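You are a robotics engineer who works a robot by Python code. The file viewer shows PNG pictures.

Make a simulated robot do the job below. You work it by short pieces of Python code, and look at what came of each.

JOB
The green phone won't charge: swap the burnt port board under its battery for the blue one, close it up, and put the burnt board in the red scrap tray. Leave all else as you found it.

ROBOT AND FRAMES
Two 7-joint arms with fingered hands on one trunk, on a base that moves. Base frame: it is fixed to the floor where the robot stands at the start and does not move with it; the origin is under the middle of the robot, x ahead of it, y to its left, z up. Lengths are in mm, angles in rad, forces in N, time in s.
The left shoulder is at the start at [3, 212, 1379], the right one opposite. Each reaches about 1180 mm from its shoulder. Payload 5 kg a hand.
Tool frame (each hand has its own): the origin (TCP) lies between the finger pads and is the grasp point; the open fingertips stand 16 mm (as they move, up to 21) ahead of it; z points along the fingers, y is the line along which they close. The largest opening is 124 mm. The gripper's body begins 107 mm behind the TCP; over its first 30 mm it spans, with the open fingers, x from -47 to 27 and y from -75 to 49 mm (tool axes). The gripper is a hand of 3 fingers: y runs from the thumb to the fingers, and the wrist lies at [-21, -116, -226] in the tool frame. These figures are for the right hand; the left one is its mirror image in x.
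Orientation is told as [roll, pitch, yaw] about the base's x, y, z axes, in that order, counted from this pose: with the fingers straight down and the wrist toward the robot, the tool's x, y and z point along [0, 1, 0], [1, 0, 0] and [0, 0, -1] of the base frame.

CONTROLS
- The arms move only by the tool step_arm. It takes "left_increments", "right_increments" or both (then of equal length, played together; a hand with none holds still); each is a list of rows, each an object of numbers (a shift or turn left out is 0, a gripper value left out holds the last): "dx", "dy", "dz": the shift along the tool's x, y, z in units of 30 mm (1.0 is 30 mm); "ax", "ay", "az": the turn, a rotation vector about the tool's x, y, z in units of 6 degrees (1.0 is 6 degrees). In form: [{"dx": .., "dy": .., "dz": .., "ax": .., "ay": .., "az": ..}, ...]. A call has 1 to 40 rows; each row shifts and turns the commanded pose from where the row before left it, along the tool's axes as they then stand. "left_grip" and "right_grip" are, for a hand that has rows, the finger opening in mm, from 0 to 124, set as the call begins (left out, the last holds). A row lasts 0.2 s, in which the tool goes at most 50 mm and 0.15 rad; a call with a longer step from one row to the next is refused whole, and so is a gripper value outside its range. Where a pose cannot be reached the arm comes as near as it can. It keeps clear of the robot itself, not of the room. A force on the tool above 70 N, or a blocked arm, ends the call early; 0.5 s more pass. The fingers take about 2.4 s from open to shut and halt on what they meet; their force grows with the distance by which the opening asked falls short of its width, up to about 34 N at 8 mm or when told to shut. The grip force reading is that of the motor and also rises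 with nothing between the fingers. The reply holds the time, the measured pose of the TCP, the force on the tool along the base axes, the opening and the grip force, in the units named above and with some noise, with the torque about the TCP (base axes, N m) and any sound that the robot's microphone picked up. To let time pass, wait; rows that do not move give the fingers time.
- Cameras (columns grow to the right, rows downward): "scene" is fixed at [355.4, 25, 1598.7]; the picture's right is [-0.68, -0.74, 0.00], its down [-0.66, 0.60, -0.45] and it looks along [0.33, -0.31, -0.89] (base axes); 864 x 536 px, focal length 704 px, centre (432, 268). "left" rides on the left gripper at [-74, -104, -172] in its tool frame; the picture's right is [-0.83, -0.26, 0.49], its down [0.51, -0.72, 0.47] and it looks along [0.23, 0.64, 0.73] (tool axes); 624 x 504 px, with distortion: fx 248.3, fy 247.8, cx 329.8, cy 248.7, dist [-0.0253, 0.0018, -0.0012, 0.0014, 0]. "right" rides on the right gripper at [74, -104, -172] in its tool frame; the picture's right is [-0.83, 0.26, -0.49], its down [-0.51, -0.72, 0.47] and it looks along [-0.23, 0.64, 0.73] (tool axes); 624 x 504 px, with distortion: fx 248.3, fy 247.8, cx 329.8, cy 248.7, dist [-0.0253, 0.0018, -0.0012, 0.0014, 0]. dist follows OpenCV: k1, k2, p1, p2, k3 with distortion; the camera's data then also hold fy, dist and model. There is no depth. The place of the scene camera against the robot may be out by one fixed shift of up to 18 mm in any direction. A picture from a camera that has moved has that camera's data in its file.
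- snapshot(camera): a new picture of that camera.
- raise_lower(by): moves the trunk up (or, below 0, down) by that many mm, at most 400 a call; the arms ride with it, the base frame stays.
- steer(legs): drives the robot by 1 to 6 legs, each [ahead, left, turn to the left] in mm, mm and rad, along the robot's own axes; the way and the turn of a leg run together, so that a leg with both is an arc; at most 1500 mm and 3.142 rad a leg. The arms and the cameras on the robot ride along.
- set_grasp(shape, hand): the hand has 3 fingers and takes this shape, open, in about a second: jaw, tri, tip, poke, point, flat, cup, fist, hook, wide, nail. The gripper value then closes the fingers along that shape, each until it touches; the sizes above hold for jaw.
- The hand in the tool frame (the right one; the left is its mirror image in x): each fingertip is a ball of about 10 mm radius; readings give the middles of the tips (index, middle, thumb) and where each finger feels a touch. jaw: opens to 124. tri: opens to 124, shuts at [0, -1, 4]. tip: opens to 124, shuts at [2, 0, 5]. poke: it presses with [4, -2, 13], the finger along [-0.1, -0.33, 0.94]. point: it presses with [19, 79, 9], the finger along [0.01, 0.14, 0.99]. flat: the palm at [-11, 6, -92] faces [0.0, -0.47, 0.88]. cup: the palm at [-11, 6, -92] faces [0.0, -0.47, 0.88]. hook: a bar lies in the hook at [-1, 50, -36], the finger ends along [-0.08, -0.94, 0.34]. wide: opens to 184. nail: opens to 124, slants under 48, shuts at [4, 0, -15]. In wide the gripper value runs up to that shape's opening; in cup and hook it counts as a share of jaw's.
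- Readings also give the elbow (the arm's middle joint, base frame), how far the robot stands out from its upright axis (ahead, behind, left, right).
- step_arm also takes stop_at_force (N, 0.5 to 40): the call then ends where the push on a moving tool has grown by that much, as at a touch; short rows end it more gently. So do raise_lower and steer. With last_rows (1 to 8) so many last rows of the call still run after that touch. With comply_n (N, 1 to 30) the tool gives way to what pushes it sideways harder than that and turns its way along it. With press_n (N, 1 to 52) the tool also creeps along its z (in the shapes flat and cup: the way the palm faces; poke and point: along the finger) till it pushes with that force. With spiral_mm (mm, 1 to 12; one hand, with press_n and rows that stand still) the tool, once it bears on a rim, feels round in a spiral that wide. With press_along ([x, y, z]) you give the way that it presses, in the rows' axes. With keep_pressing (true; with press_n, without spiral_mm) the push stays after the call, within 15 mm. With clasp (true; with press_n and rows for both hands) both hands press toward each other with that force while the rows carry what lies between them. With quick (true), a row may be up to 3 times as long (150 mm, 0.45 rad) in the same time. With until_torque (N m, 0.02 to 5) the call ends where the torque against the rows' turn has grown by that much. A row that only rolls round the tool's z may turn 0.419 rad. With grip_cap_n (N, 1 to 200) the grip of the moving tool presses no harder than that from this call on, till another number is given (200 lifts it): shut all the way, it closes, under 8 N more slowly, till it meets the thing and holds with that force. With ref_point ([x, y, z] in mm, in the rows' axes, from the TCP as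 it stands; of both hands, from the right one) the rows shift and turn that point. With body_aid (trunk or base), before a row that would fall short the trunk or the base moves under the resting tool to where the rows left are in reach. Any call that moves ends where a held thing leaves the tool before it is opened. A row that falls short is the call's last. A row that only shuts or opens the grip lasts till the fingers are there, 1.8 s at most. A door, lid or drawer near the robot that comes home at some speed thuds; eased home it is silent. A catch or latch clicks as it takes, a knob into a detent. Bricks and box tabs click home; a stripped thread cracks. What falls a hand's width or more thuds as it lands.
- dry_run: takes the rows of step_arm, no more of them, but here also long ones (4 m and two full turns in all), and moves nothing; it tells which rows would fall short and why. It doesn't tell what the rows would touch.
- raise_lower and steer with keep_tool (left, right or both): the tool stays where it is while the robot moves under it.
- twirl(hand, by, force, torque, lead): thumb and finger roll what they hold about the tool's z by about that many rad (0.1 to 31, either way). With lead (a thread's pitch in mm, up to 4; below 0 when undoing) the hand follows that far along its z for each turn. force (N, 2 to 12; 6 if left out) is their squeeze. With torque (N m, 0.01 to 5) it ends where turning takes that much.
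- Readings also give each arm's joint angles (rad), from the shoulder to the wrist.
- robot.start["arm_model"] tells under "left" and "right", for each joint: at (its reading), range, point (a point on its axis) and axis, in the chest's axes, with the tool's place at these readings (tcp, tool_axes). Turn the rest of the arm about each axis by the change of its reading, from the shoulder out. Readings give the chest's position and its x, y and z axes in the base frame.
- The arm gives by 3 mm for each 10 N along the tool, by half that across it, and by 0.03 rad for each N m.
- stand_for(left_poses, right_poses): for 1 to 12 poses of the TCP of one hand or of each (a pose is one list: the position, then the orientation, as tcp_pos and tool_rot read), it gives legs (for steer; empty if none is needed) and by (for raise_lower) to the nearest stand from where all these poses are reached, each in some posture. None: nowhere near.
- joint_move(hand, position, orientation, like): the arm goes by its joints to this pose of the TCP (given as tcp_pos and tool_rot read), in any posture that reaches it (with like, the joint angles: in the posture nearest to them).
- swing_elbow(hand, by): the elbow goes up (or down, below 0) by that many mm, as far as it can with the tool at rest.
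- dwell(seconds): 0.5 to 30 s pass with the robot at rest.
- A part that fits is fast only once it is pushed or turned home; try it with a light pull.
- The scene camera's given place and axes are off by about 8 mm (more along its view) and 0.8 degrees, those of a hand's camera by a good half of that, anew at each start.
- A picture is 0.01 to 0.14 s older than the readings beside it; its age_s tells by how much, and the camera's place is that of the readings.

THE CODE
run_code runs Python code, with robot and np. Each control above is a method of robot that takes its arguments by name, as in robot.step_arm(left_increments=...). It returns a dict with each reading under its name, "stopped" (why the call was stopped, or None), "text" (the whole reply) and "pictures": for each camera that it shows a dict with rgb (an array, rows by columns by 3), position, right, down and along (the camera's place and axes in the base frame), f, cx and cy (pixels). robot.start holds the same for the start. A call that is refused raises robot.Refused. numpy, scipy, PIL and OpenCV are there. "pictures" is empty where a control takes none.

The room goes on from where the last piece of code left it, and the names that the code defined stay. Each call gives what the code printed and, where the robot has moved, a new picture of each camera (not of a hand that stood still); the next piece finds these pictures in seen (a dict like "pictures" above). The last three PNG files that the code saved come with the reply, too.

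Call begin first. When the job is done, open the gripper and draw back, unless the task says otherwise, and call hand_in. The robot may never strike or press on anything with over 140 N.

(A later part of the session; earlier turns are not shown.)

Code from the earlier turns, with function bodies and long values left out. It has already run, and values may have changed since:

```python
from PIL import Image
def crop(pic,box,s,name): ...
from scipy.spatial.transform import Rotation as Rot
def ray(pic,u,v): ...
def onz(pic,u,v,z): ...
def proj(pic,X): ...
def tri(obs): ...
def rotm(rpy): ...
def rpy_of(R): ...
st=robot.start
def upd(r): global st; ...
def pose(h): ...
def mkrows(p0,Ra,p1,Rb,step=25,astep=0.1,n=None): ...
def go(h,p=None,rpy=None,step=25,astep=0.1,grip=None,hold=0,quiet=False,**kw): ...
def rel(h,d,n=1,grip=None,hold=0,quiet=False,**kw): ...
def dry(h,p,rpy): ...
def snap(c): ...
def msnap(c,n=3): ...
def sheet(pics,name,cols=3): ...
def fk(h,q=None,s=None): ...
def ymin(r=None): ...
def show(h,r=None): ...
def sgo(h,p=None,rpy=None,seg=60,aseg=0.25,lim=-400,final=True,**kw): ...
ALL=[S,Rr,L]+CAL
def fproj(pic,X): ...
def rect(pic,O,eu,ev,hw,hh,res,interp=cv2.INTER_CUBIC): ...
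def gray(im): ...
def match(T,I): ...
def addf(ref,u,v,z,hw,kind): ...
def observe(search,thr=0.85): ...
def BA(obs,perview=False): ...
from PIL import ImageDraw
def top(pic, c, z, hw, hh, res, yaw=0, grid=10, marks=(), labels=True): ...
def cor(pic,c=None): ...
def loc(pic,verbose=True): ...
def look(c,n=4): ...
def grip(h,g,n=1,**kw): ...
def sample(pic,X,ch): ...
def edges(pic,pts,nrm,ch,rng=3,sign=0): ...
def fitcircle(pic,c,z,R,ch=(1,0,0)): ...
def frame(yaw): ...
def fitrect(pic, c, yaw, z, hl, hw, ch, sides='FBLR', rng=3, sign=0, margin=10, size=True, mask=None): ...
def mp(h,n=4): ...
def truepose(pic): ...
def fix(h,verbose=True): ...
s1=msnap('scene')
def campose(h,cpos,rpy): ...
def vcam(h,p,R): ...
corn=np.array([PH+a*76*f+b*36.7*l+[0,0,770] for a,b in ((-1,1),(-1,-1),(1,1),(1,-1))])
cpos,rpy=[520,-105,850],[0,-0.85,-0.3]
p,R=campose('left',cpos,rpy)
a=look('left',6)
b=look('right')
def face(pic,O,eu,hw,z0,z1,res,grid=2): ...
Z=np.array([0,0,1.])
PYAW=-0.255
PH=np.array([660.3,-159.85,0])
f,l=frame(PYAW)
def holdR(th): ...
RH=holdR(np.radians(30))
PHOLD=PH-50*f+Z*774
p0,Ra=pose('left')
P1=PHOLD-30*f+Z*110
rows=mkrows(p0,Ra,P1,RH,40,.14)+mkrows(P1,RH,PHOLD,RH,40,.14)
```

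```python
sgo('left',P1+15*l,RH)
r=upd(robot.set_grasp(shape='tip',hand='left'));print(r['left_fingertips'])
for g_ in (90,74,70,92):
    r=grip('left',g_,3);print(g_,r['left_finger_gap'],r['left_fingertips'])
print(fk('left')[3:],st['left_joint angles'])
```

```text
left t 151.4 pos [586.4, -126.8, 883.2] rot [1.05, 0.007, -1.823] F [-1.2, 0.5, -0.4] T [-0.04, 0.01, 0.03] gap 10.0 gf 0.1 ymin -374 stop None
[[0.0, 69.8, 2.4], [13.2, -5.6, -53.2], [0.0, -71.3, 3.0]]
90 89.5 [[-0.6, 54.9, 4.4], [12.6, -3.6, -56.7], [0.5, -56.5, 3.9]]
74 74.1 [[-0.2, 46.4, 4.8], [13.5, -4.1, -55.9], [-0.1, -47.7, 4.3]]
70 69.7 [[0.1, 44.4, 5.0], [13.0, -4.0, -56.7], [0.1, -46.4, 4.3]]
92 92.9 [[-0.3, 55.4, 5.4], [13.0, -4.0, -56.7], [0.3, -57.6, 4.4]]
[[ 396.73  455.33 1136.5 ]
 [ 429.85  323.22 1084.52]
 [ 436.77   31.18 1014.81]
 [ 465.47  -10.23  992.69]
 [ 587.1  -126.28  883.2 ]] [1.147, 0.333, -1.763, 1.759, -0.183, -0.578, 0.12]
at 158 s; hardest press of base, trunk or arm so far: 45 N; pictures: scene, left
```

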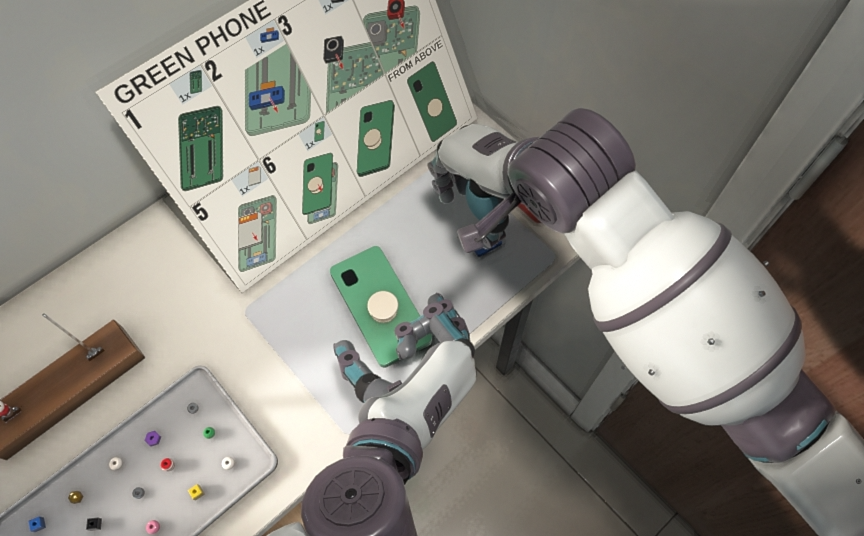

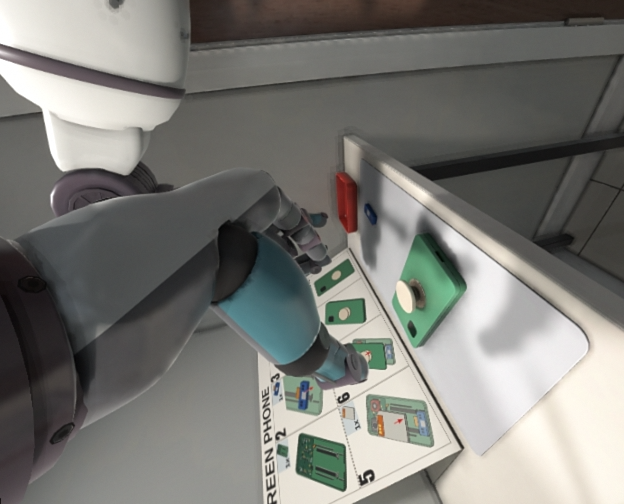

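```python
PHOLD=PH-50*f+Z*774-0.7*l
sgo('left',PHOLD+Z*45,RH,stop_at_force=4)
a=fix('left')
go('left',PHOLD+Z*12,RH,step=6,stop_at_force=3)
a=fix('left');b=look('right')
crop(a,(280,200,500,420),5,'a.png');crop(b,(0,200,260,420),5,'b.png')
```

```text
left t 161.9 pos [611.0, -147.5, 818.3] rot [1.045, -0.001, -1.824] F [-0.2, 0.4, -0.7] T [0.01, -0.01, -0.04] gap 93.0 gf 0.1 ymin -374 stop None
fix left [ 610.   -146.53  817.65] [1.0445, 0.0011, -1.8243] read [611.0, -147.5, 818.3] [1.045, -0.001, -1.824]
left t 163.6 pos [612.3, -148.0, 786.6] rot [1.045, -0.001, -1.824] F [-0.8, -0.3, 0.0] T [0.0, -0.01, -0.02] gap 93.0 gf 0.0 ymin -374 stop None
fix left [ 611.61 -149.07  785.68] [1.0442, 0.0011, -1.8232] read [612.3, -148.0, 786.6] [1.045, -0.001, -1.824]
loc n 21 med px 0.05 [-0.48 -0.06 -0.73] [0.07 0.02 0.11]
at 164 s; hardest press of base, trunk or arm so far: 45 N; pictures: scene, left, a.png, b.png
```

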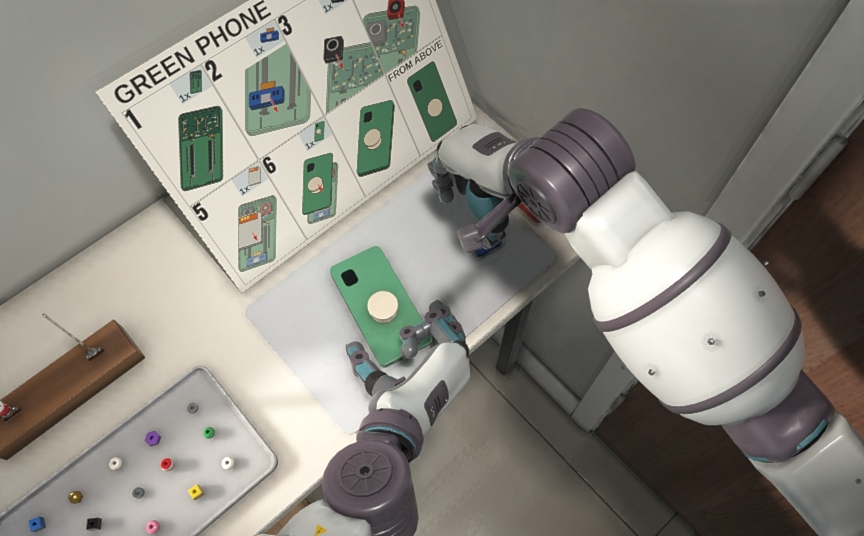

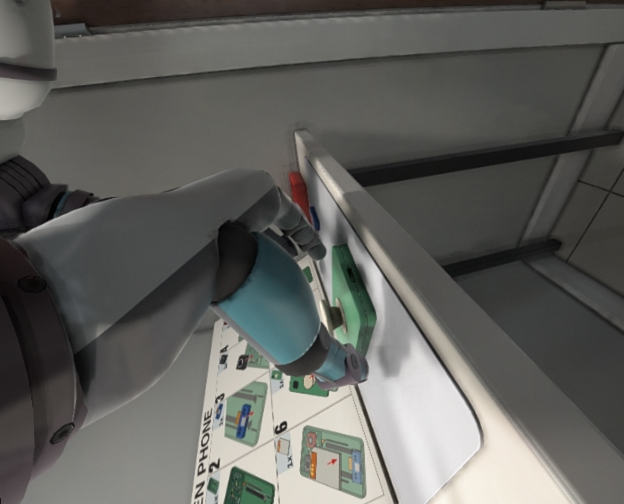

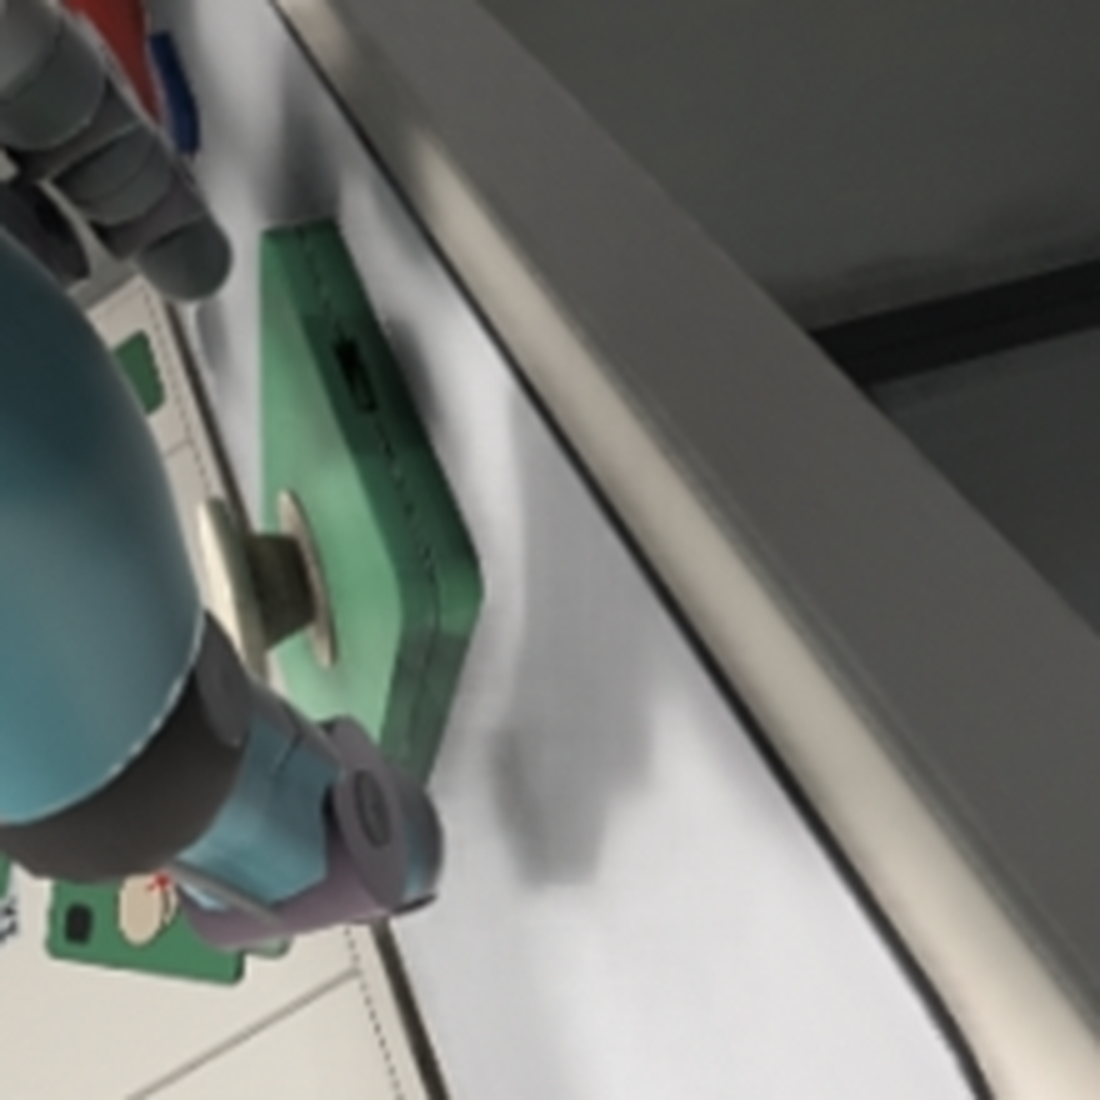

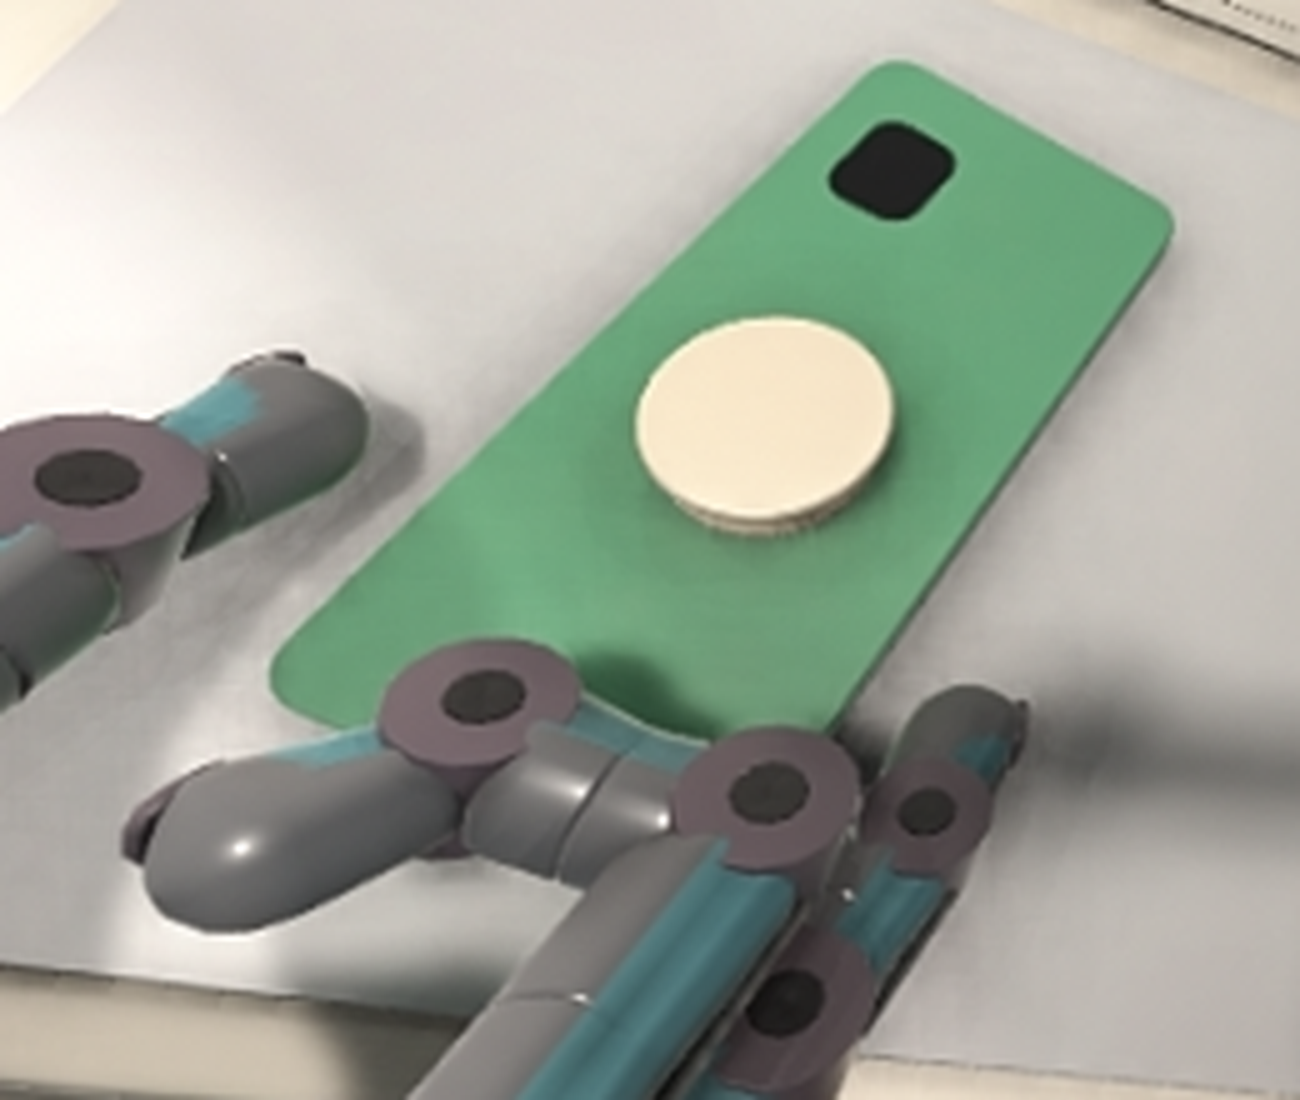

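```python
rel('left',[0,0,-15],n=22,stop_at_force=2.5);mp('left',2);show('left')
a=fix('left')
rel('left',[0,0,0.8],n=1,hold=1);mp('left',2);show('left')
a=fix('left')
def tips(h):
    p,R=pose(h);return np.array([p+R@t for t in st[h+'_fingertips']])
def phc(X): 
    X=np.atleast_2d(X);return np.stack([(X-PH)@f,(X-PH)@l,X[:,2]],1)
print(phc(tips('left')))
KN=np.array([649.0,-156.6,791]);RY=0.65;fr,lr=frame(RY);g=KN-0.5*fr
p0,Ra=pose('right')
rows=mkrows(p0,Ra,np.array([670,-240,880.]),rotm([0,0,0.3]),40,.14)+mkrows(np.array([670,-240,880.]),rotm([0,0,0.3]),g+Z*60,rotm([0,0,RY]),40,.14)+mkrows(g+Z*60,rotm([0,0,RY]),g,rotm([0,0,RY]),10,.14)
print(len(rows),robot.dry_run(right_increments=rows)['text'])
```

```text
left t 169.0 pos [611.9, -149.2, 773.2] rot [1.046, 0.0, -1.834] F [0.7, -0.7, 0.8] T [0.01, 0.0, -0.03] gap 88.3 gf 0.1 ymin -374 stop stopped in row 22 (left hand): the force on the tool changed by as much as was asked; the commanded pose now lies on the row's line, as far along as the tool got
   | left_touch: [-, -, [-7.8, -57.7, 10.5]]
left t 170.0 pos [610.45, -149.15, 775.7] rot [1.046, 0.0, -1.834] F [0.1, 0.35, -0.05] T [0.01, -0.04, -0.02] gap 91.7 gf 0.0 ymin -374 stop None
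fix left [ 610.15 -148.89  774.17] [1.0442, 0.001, -1.832] read [610.45, -149.15, 775.7] [1.046, 0.0, -1.834]
left t 170.6 pos [609.8, -149.7, 776.4] rot [1.046, 0.0, -1.834] F [0.1, 0.1, -0.4] T [0.01, 0.0, -0.01] gap 91.7 gf 0.1 ymin -374 stop None
left t 171.6 pos [609.85, -149.6, 776.1] rot [1.046, 0.0, -1.834] F [0.2, 0.05, 0.25] T [0.02, 0.03, -0.01] gap 91.7 gf 0.0 ymin -374 stop None
fix left [ 610.72 -148.78  775.07] [1.0451, 0.0005, -1.8333] read [609.85, -149.6, 776.1] [1.046, 0.0, -1.834]
[[-47.22 -58.42 771.93]
 [-93.26   2.5  814.77]
 [-45.87  55.07 772.85]]
13 every row is in reach
right fingertips at the last pose, as now bent (base frame): [[673.0, -124.0, 788.0], [688.0, -145.0, 788.0], [619.0, -181.0, 789.0]]
at 172 s; hardest press of base, trunk or arm so far: 45 N; pictures: scene, left
```

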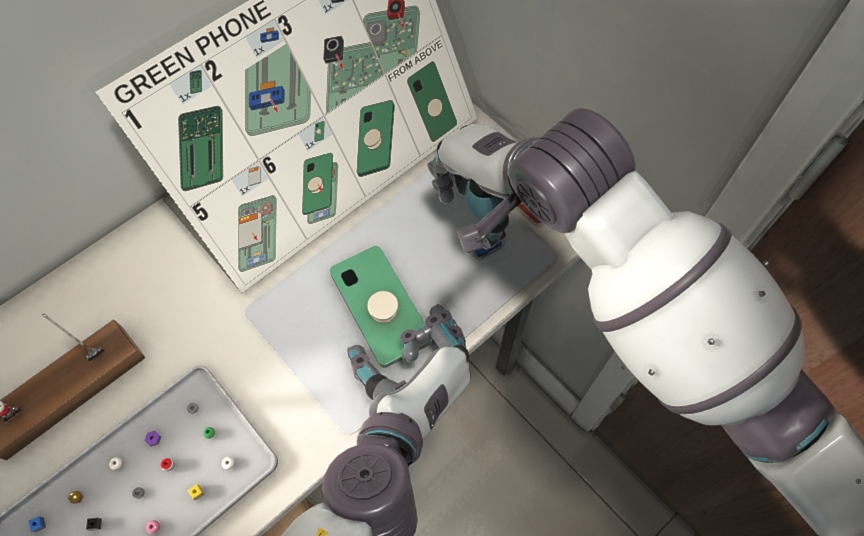

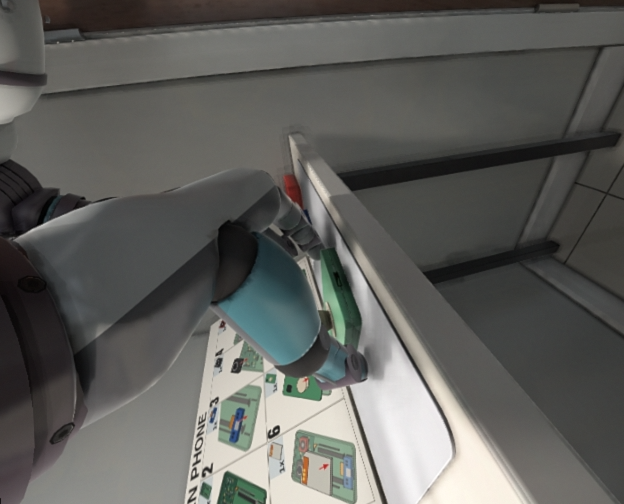

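```python
rel('left',1.5*l,n=1,hold=1)
grip('right',50,2)
sgo('right',[680,-250,890],[0,0,0.3])
sgo('right',[680,-180,885],[0,0,RY])
sgo('right',g+Z*50+6*f,[0,0,RY],stop_at_force=3)
b=fix('right');a=look('left')
crop(a,(220,130,440,420),4,'a.png')
```

```text
left t 172.7 pos [611.1, -148.1, 777.3] rot [1.046, 0.0, -1.834] F [0.4, 0.4, -0.8] T [-0.01, 0.02, 0.02] gap 91.7 gf 0.1 ymin -374 stop None
right t 178.1 pos [681.9, -250.5, 888.8] rot [-0.003, -0.004, 0.309] F [-0.7, -0.1, 0.4] T [-0.02, 0.0, 0.04] gap 50.2 gf 0.1 ymin -410 stop None
tuck -380 [170.2, -233.1, 951.2]
right t 181.6 pos [679.3, -181.1, 885.6] rot [0.004, -0.001, 0.648] F [0.4, -0.5, 0.4] T [0.04, -0.01, 0.02] gap 50.2 gf 0.0 ymin -356 stop None
right t 184.4 pos [654.9, -157.1, 839.3] rot [0.001, 0.0, 0.651] F [-0.7, 0.3, -0.2] T [0.02, -0.04, 0.02] gap 50.2 gf 0.0 ymin -334 stop None
fix right [ 655.41 -157.07  838.85] [0.001, -0.0023, 0.651] read [654.9, -157.1, 839.3] [0.001, 0.0, 0.651]
loc n 10 med px 0.03 [-0.71  0.28  0.17] [-0.07  0.15 -0.03]
at 184 s; hardest press of base, trunk or arm so far: 45 N; pictures: scene, right, a.png
```

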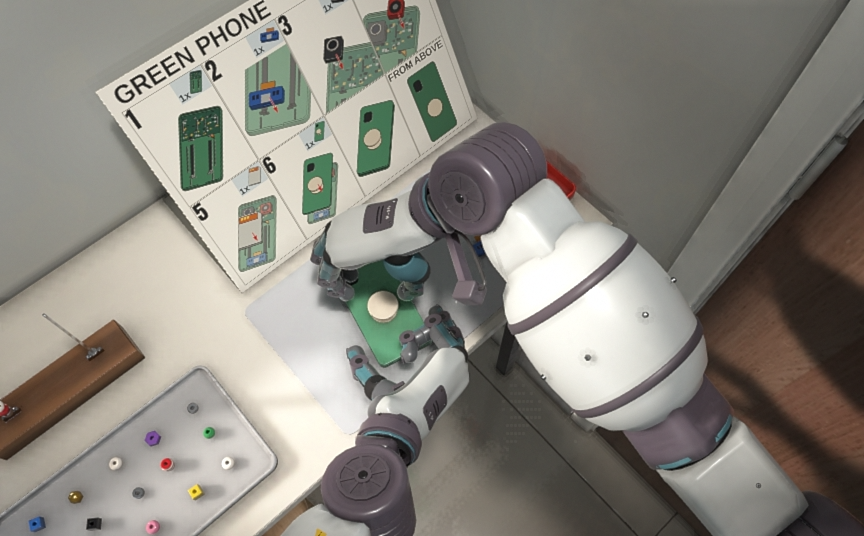

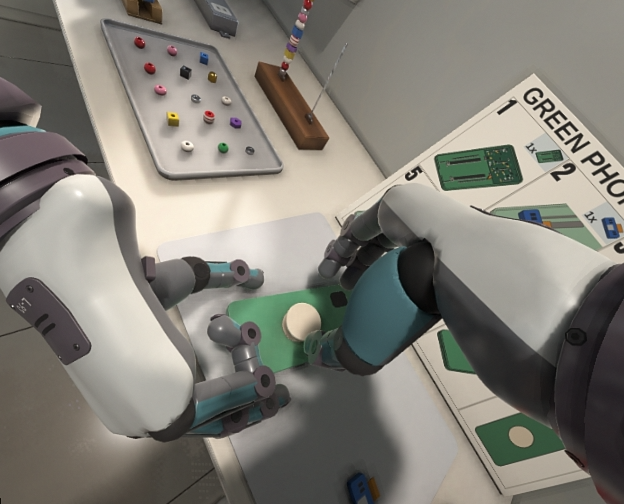

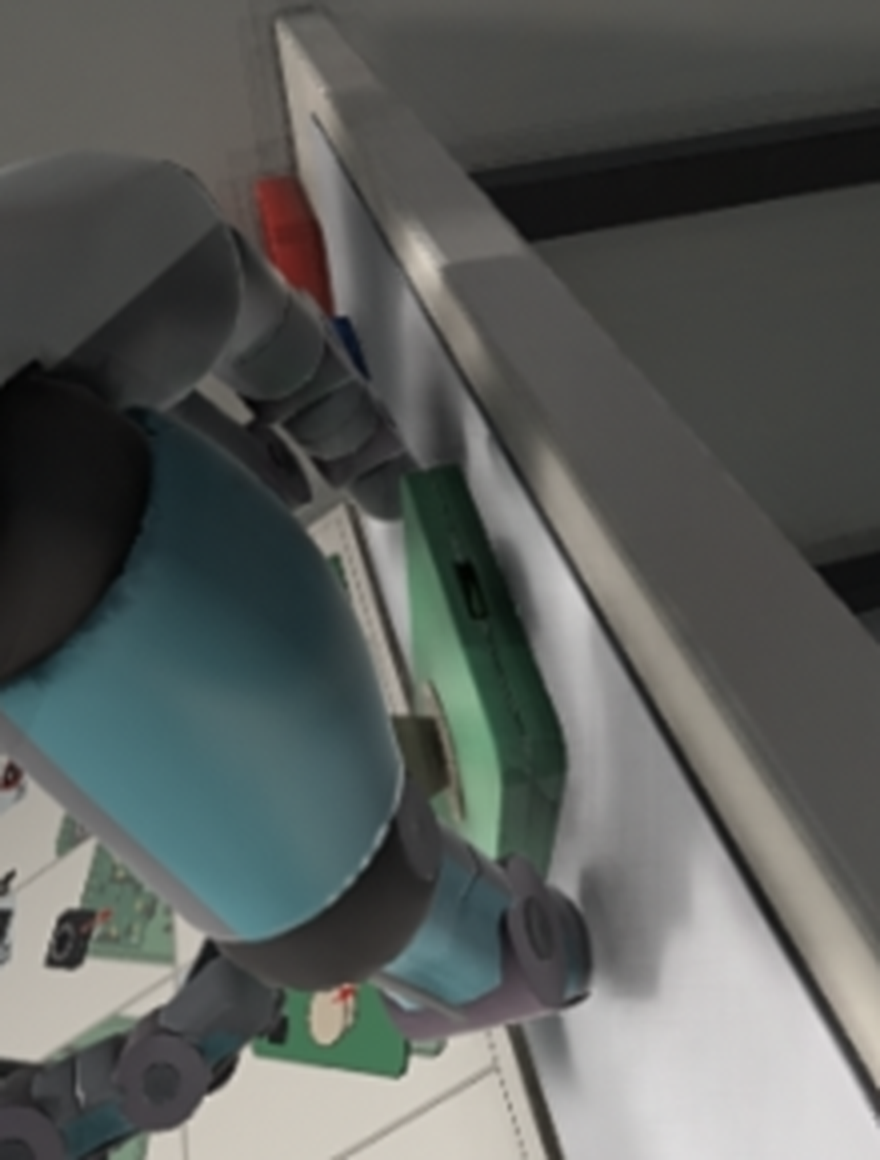

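```python
go('right',g+Z*25,[0,0,RY],step=6,stop_at_force=3);b=fix('right')
go('right',g+Z*6,[0,0,RY],step=4,stop_at_force=3);b=fix('right')
go('right',g+Z*0,[0,0,RY],step=2,stop_at_force=3);b=fix('right');show('left')
print(phc(tips('right')),phc(KN))
crop(b,(190,220,430,440),5,'b.png')
```

```text
right t 185.9 pos [647.6, -155.8, 816.0] rot [0.001, -0.002, 0.651] F [0.3, -0.5, -0.6] T [0.02, 0.02, -0.01] gap 50.2 gf 0.1 ymin -332 stop None
fix right [ 648.5  -155.92  816.65] [0.0021, -0.0022, 0.6517] read [647.6, -155.8, 816.0] [0.001, -0.002, 0.651]
right t 187.2 pos [647.8, -157.8, 796.5] rot [0.001, 0.0, 0.651] F [-0.1, -1.0, -0.4] T [-0.03, 0.01, -0.01] gap 50.2 gf 0.1 ymin -333 stop None
fix right [ 649.3  -157.31  796.81] [0.0028, -0.0015, 0.6516] read [647.8, -157.8, 796.5] [0.001, 0.0, 0.651]
right t 188.1 pos [648.5, -157.9, 791.3] rot [-0.01, 0.005, 0.649] F [-0.7, -0.6, -0.9] T [-0.01, -0.01, 0.0] gap 50.2 gf 0.2 ymin -331 stop None
fix right [ 648.43 -158.14  792.18] [-0.0074, 0.0056, 0.6524] read [648.5, -157.9, 791.3] [-0.01, 0.005, 0.649]
left t 188.1 pos [611.4, -147.8, 777.3] rot [1.046, 0.0, -1.834] F [0.5, -0.4, 0.0] T [-0.01, -0.01, 0.0] gap 91.7 gf 0.0 ymin -331 stop None
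[[ -0.48  32.07 786.81]
 [ 20.83  18.09 787.48]
 [-34.11 -29.46 788.48]] [[-11.75   0.29 791.  ]]
at 188 s; hardest press of base, trunk or arm so far: 45 N; pictures: scene, right, b.png
```

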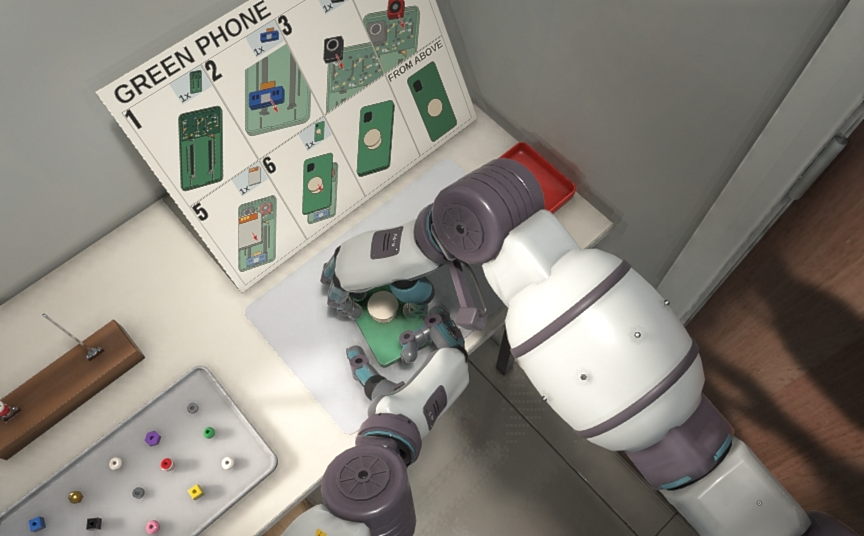

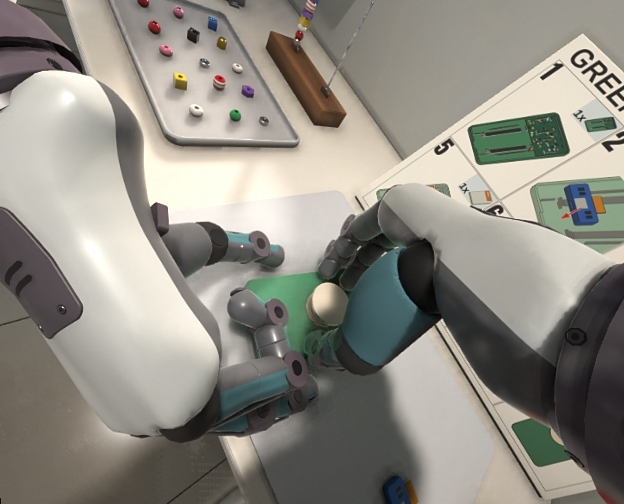

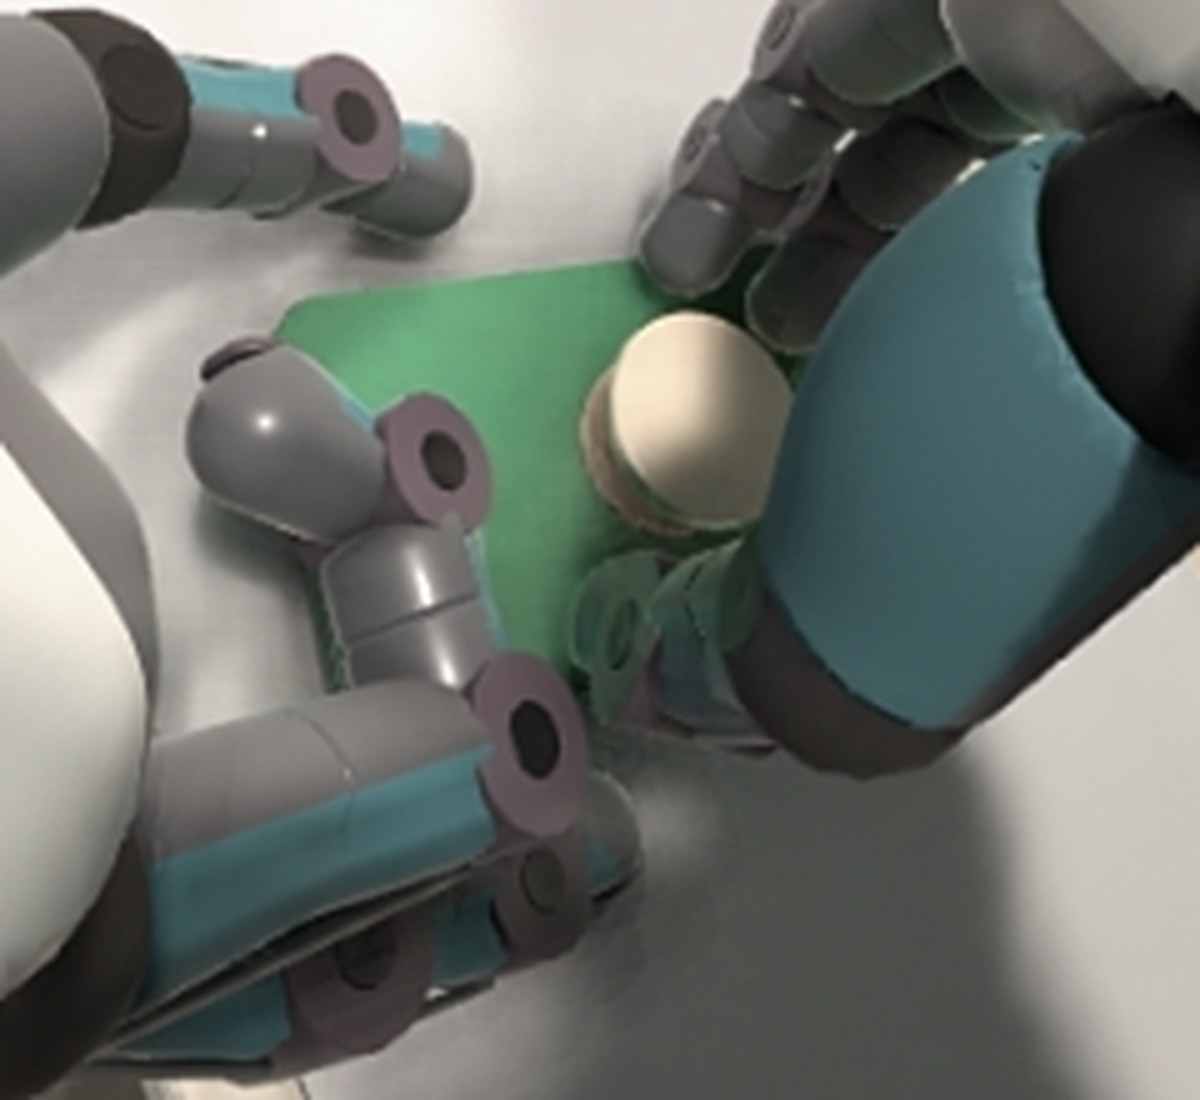

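```python
rel('right',[0.2,1.0,-1.5],n=2,hold=1);b=fix('right')
grip('right',40,2)
r=grip('right',0,1,grip_cap_n=25);mp('right',2);show('right')
b=fix('right');GP0=pose('right')
rel('right',[0,0,8],n=8,hold=2);b=fix('right')
a=fix('left');print(phc(tips('left')))
crop(a,(290,210,400,400),7,'a.png');crop(b,(190,220,430,440),5,'b.png')
```

```text
right t 188.9 pos [648.7, -157.7, 790.8] rot [-0.008, 0.0, 0.65] F [0.1, -0.5, 3.2] T [0.11, -0.09, 0.01] gap 50.2 gf 0.0 ymin -331 stop None
   | right_touch: [[15.7, 35.8, 15.5], -, -]
fix right [ 649.83 -157.81  790.95] [-0.0081, -0.0008, 0.6525] read [648.7, -157.7, 790.8] [-0.008, 0.0, 0.65]
right t 191.5 pos [648.85, -156.75, 790.05] rot [-0.0055, 0.003, 0.649] F [-0.95, -0.95, 2.05] T [0.2, 0.01, 0.0] gap 32.3 gf 24.7 ymin -332 stop None
   | right_touch: [[11.7, 19.9, 7.4], [-10.0, 18.4, 1.0], [0.9, -17.7, 3.2]]
fix right [ 648.79 -157.7   790.73] [-0.0048, 0.0032, 0.6511] read [648.85, -156.75, 790.05] [-0.0055, 0.003, 0.649]
right t 193.6 pos [648.3, -158.1, 797.8] rot [-0.011, 0.007, 0.651] F [-0.8, -0.1, -1.3] T [-0.01, 0.03, 0.0] gap 32.2 gf 25.0 ymin -331 stop None
   | right_touch: [[10.3, 19.9, 4.9], [-9.5, 17.8, 1.5], [0.3, -18.2, 2.1]]
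fix right [ 649.63 -158.48  798.  ] [-0.0078, 0.0053, 0.6531] read [648.3, -158.1, 797.8] [-0.011, 0.007, 0.651]
fix left [ 611.14 -147.36  775.48] [1.0456, 0.0006, -1.8326] read [612.0, -148.4, 775.8] [1.046, 0.0, -1.834]
[[-47.13 -56.94 772.33]
 [-93.23   3.95 815.16]
 [-45.86  56.56 773.27]]
at 194 s; hardest press of base, trunk or arm so far: 45 N; pictures: scene, right, a.png, b.png
```

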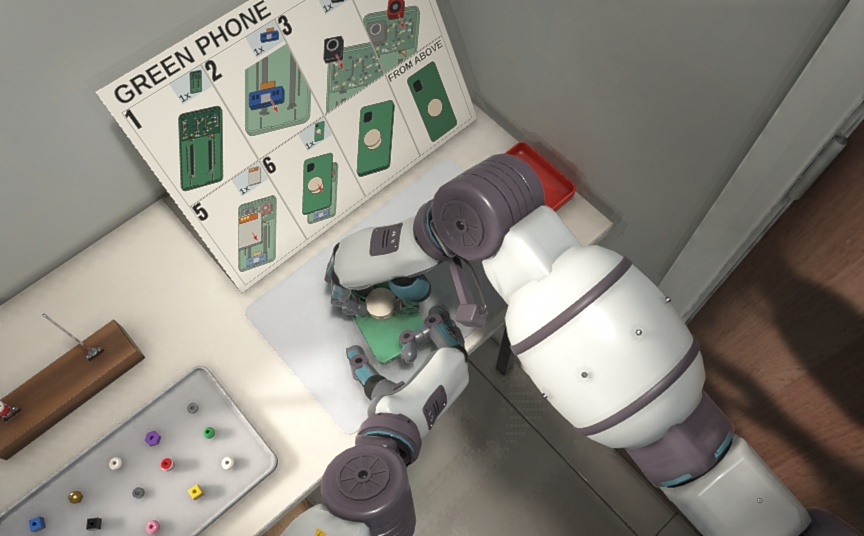

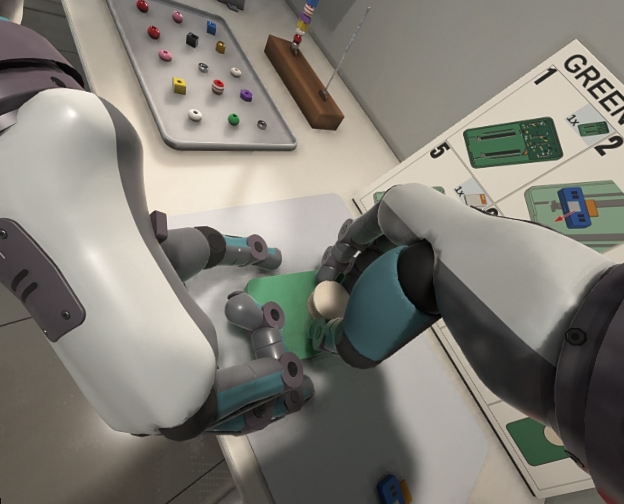

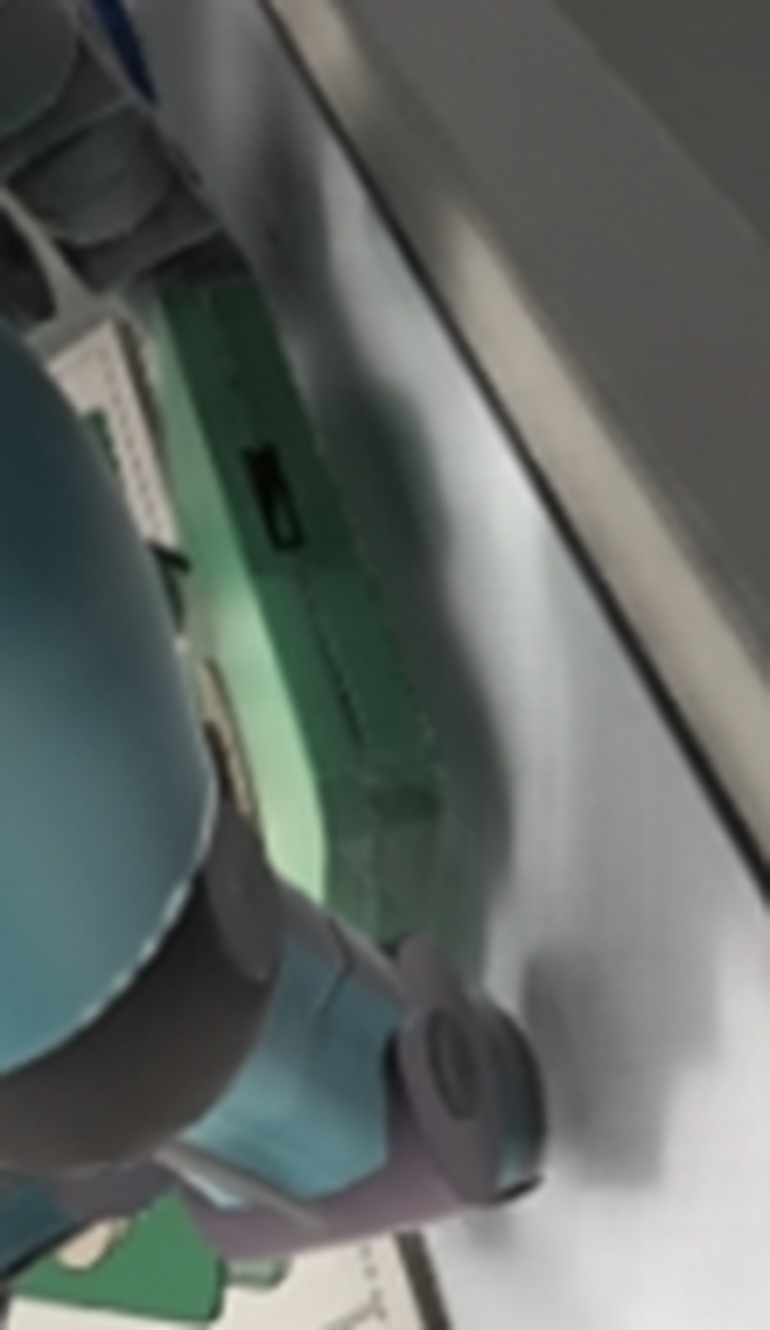

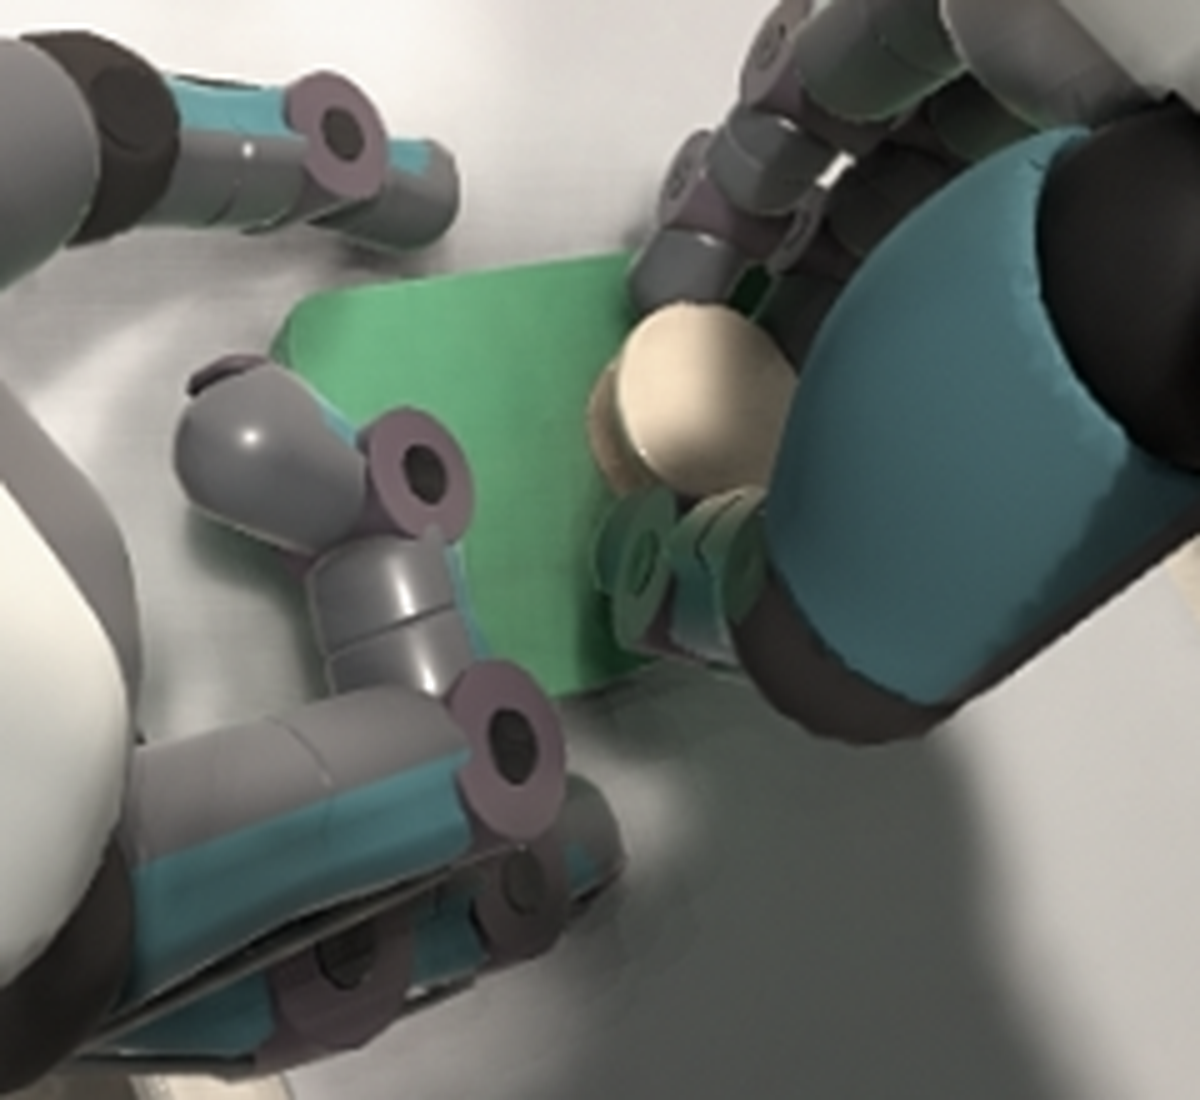

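```python
def rrect(hl,hw,r,z,n=6):
    pts=[]
    for cx,cy,a0 in((hl-r,hw-r,0),(-hl+r,hw-r,90),(-hl+r,-hw+r,180),(hl-r,-hw+r,270)):
        for a in np.radians(np.linspace(a0,a0+90,n)): pts.append([cx+r*np.cos(a),cy+r*np.sin(a),z])
    pts.append(pts[0]);P=np.array(pts);out=[]
    for p,q in zip(P[:-1],P[1:]):
        k=max(1,int(np.linalg.norm(q-p)/4));out+=[p+(q-p)*i/k for i in range(k)]
    return np.array(out+[P[0]])
def circ(c,R,z): 
    a=np.linspace(0,2*np.pi,40);return np.stack([c[0]+R*np.cos(a),c[1]+R*np.sin(a),z+0*a],1)
# phone frame: origin under the middle, z from the body's bottom
PHM=[rrect(76.4,36.75,8,0),rrect(76.4,36.75,8,6.6),rrect(76.4,36.75,8,12.1),circ((-11.7,0),18.85,29.3),np.array([[-76.4,7,4.4],[-76.4,-7,4.4],[-76.4,-7,8.4],[-76.4,7,8.4],[-76.4,7,4.4]])]
def overlay(pic,box,s,curves,t=np.zeros(3),R=np.eye(3),col=(255,0,255),gain=1):
    rgb=np.clip(pic['rgb'].astype(float)*gain,0,255).astype(np.uint8)
    im=Image.fromarray(rgb).crop(box);im=im.resize((int(im.width*s),int(im.height*s)),Image.LANCZOS);d=ImageDraw.Draw(im)
    for c in curves:
        uv=(fproj(cor(pic),np.atleast_2d(c)@R.T+t)+.5-np.array(box[:2]))*s
        if len(uv)==1: d.ellipse([uv[0,0]-2,uv[0,1]-2,uv[0,0]+2,uv[0,1]+2],outline=col)
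        else: d.line([tuple(x) for x in uv],fill=col,width=1)
    return im
def Rz(a): return Rot.from_euler('z',a).as_matrix()
s1=msnap('scene',4)
t0=PH+[0.8,-0.8,761.6+7.3]
overlay(a,(290,210,400,400),7,PHM,t0,Rz(PYAW),gain=1.5).save('a.png')
overlay(b,(220,240,380,400),7,PHM,t0,Rz(PYAW)).save('b.png')
overlay(s1,(320,250,450,380),8,PHM,t0,Rz(PYAW)).save('c.png')
```

```text
at 194 s; hardest press of base, trunk or arm so far: 45 N; pictures: a.png, b.png, c.png
```

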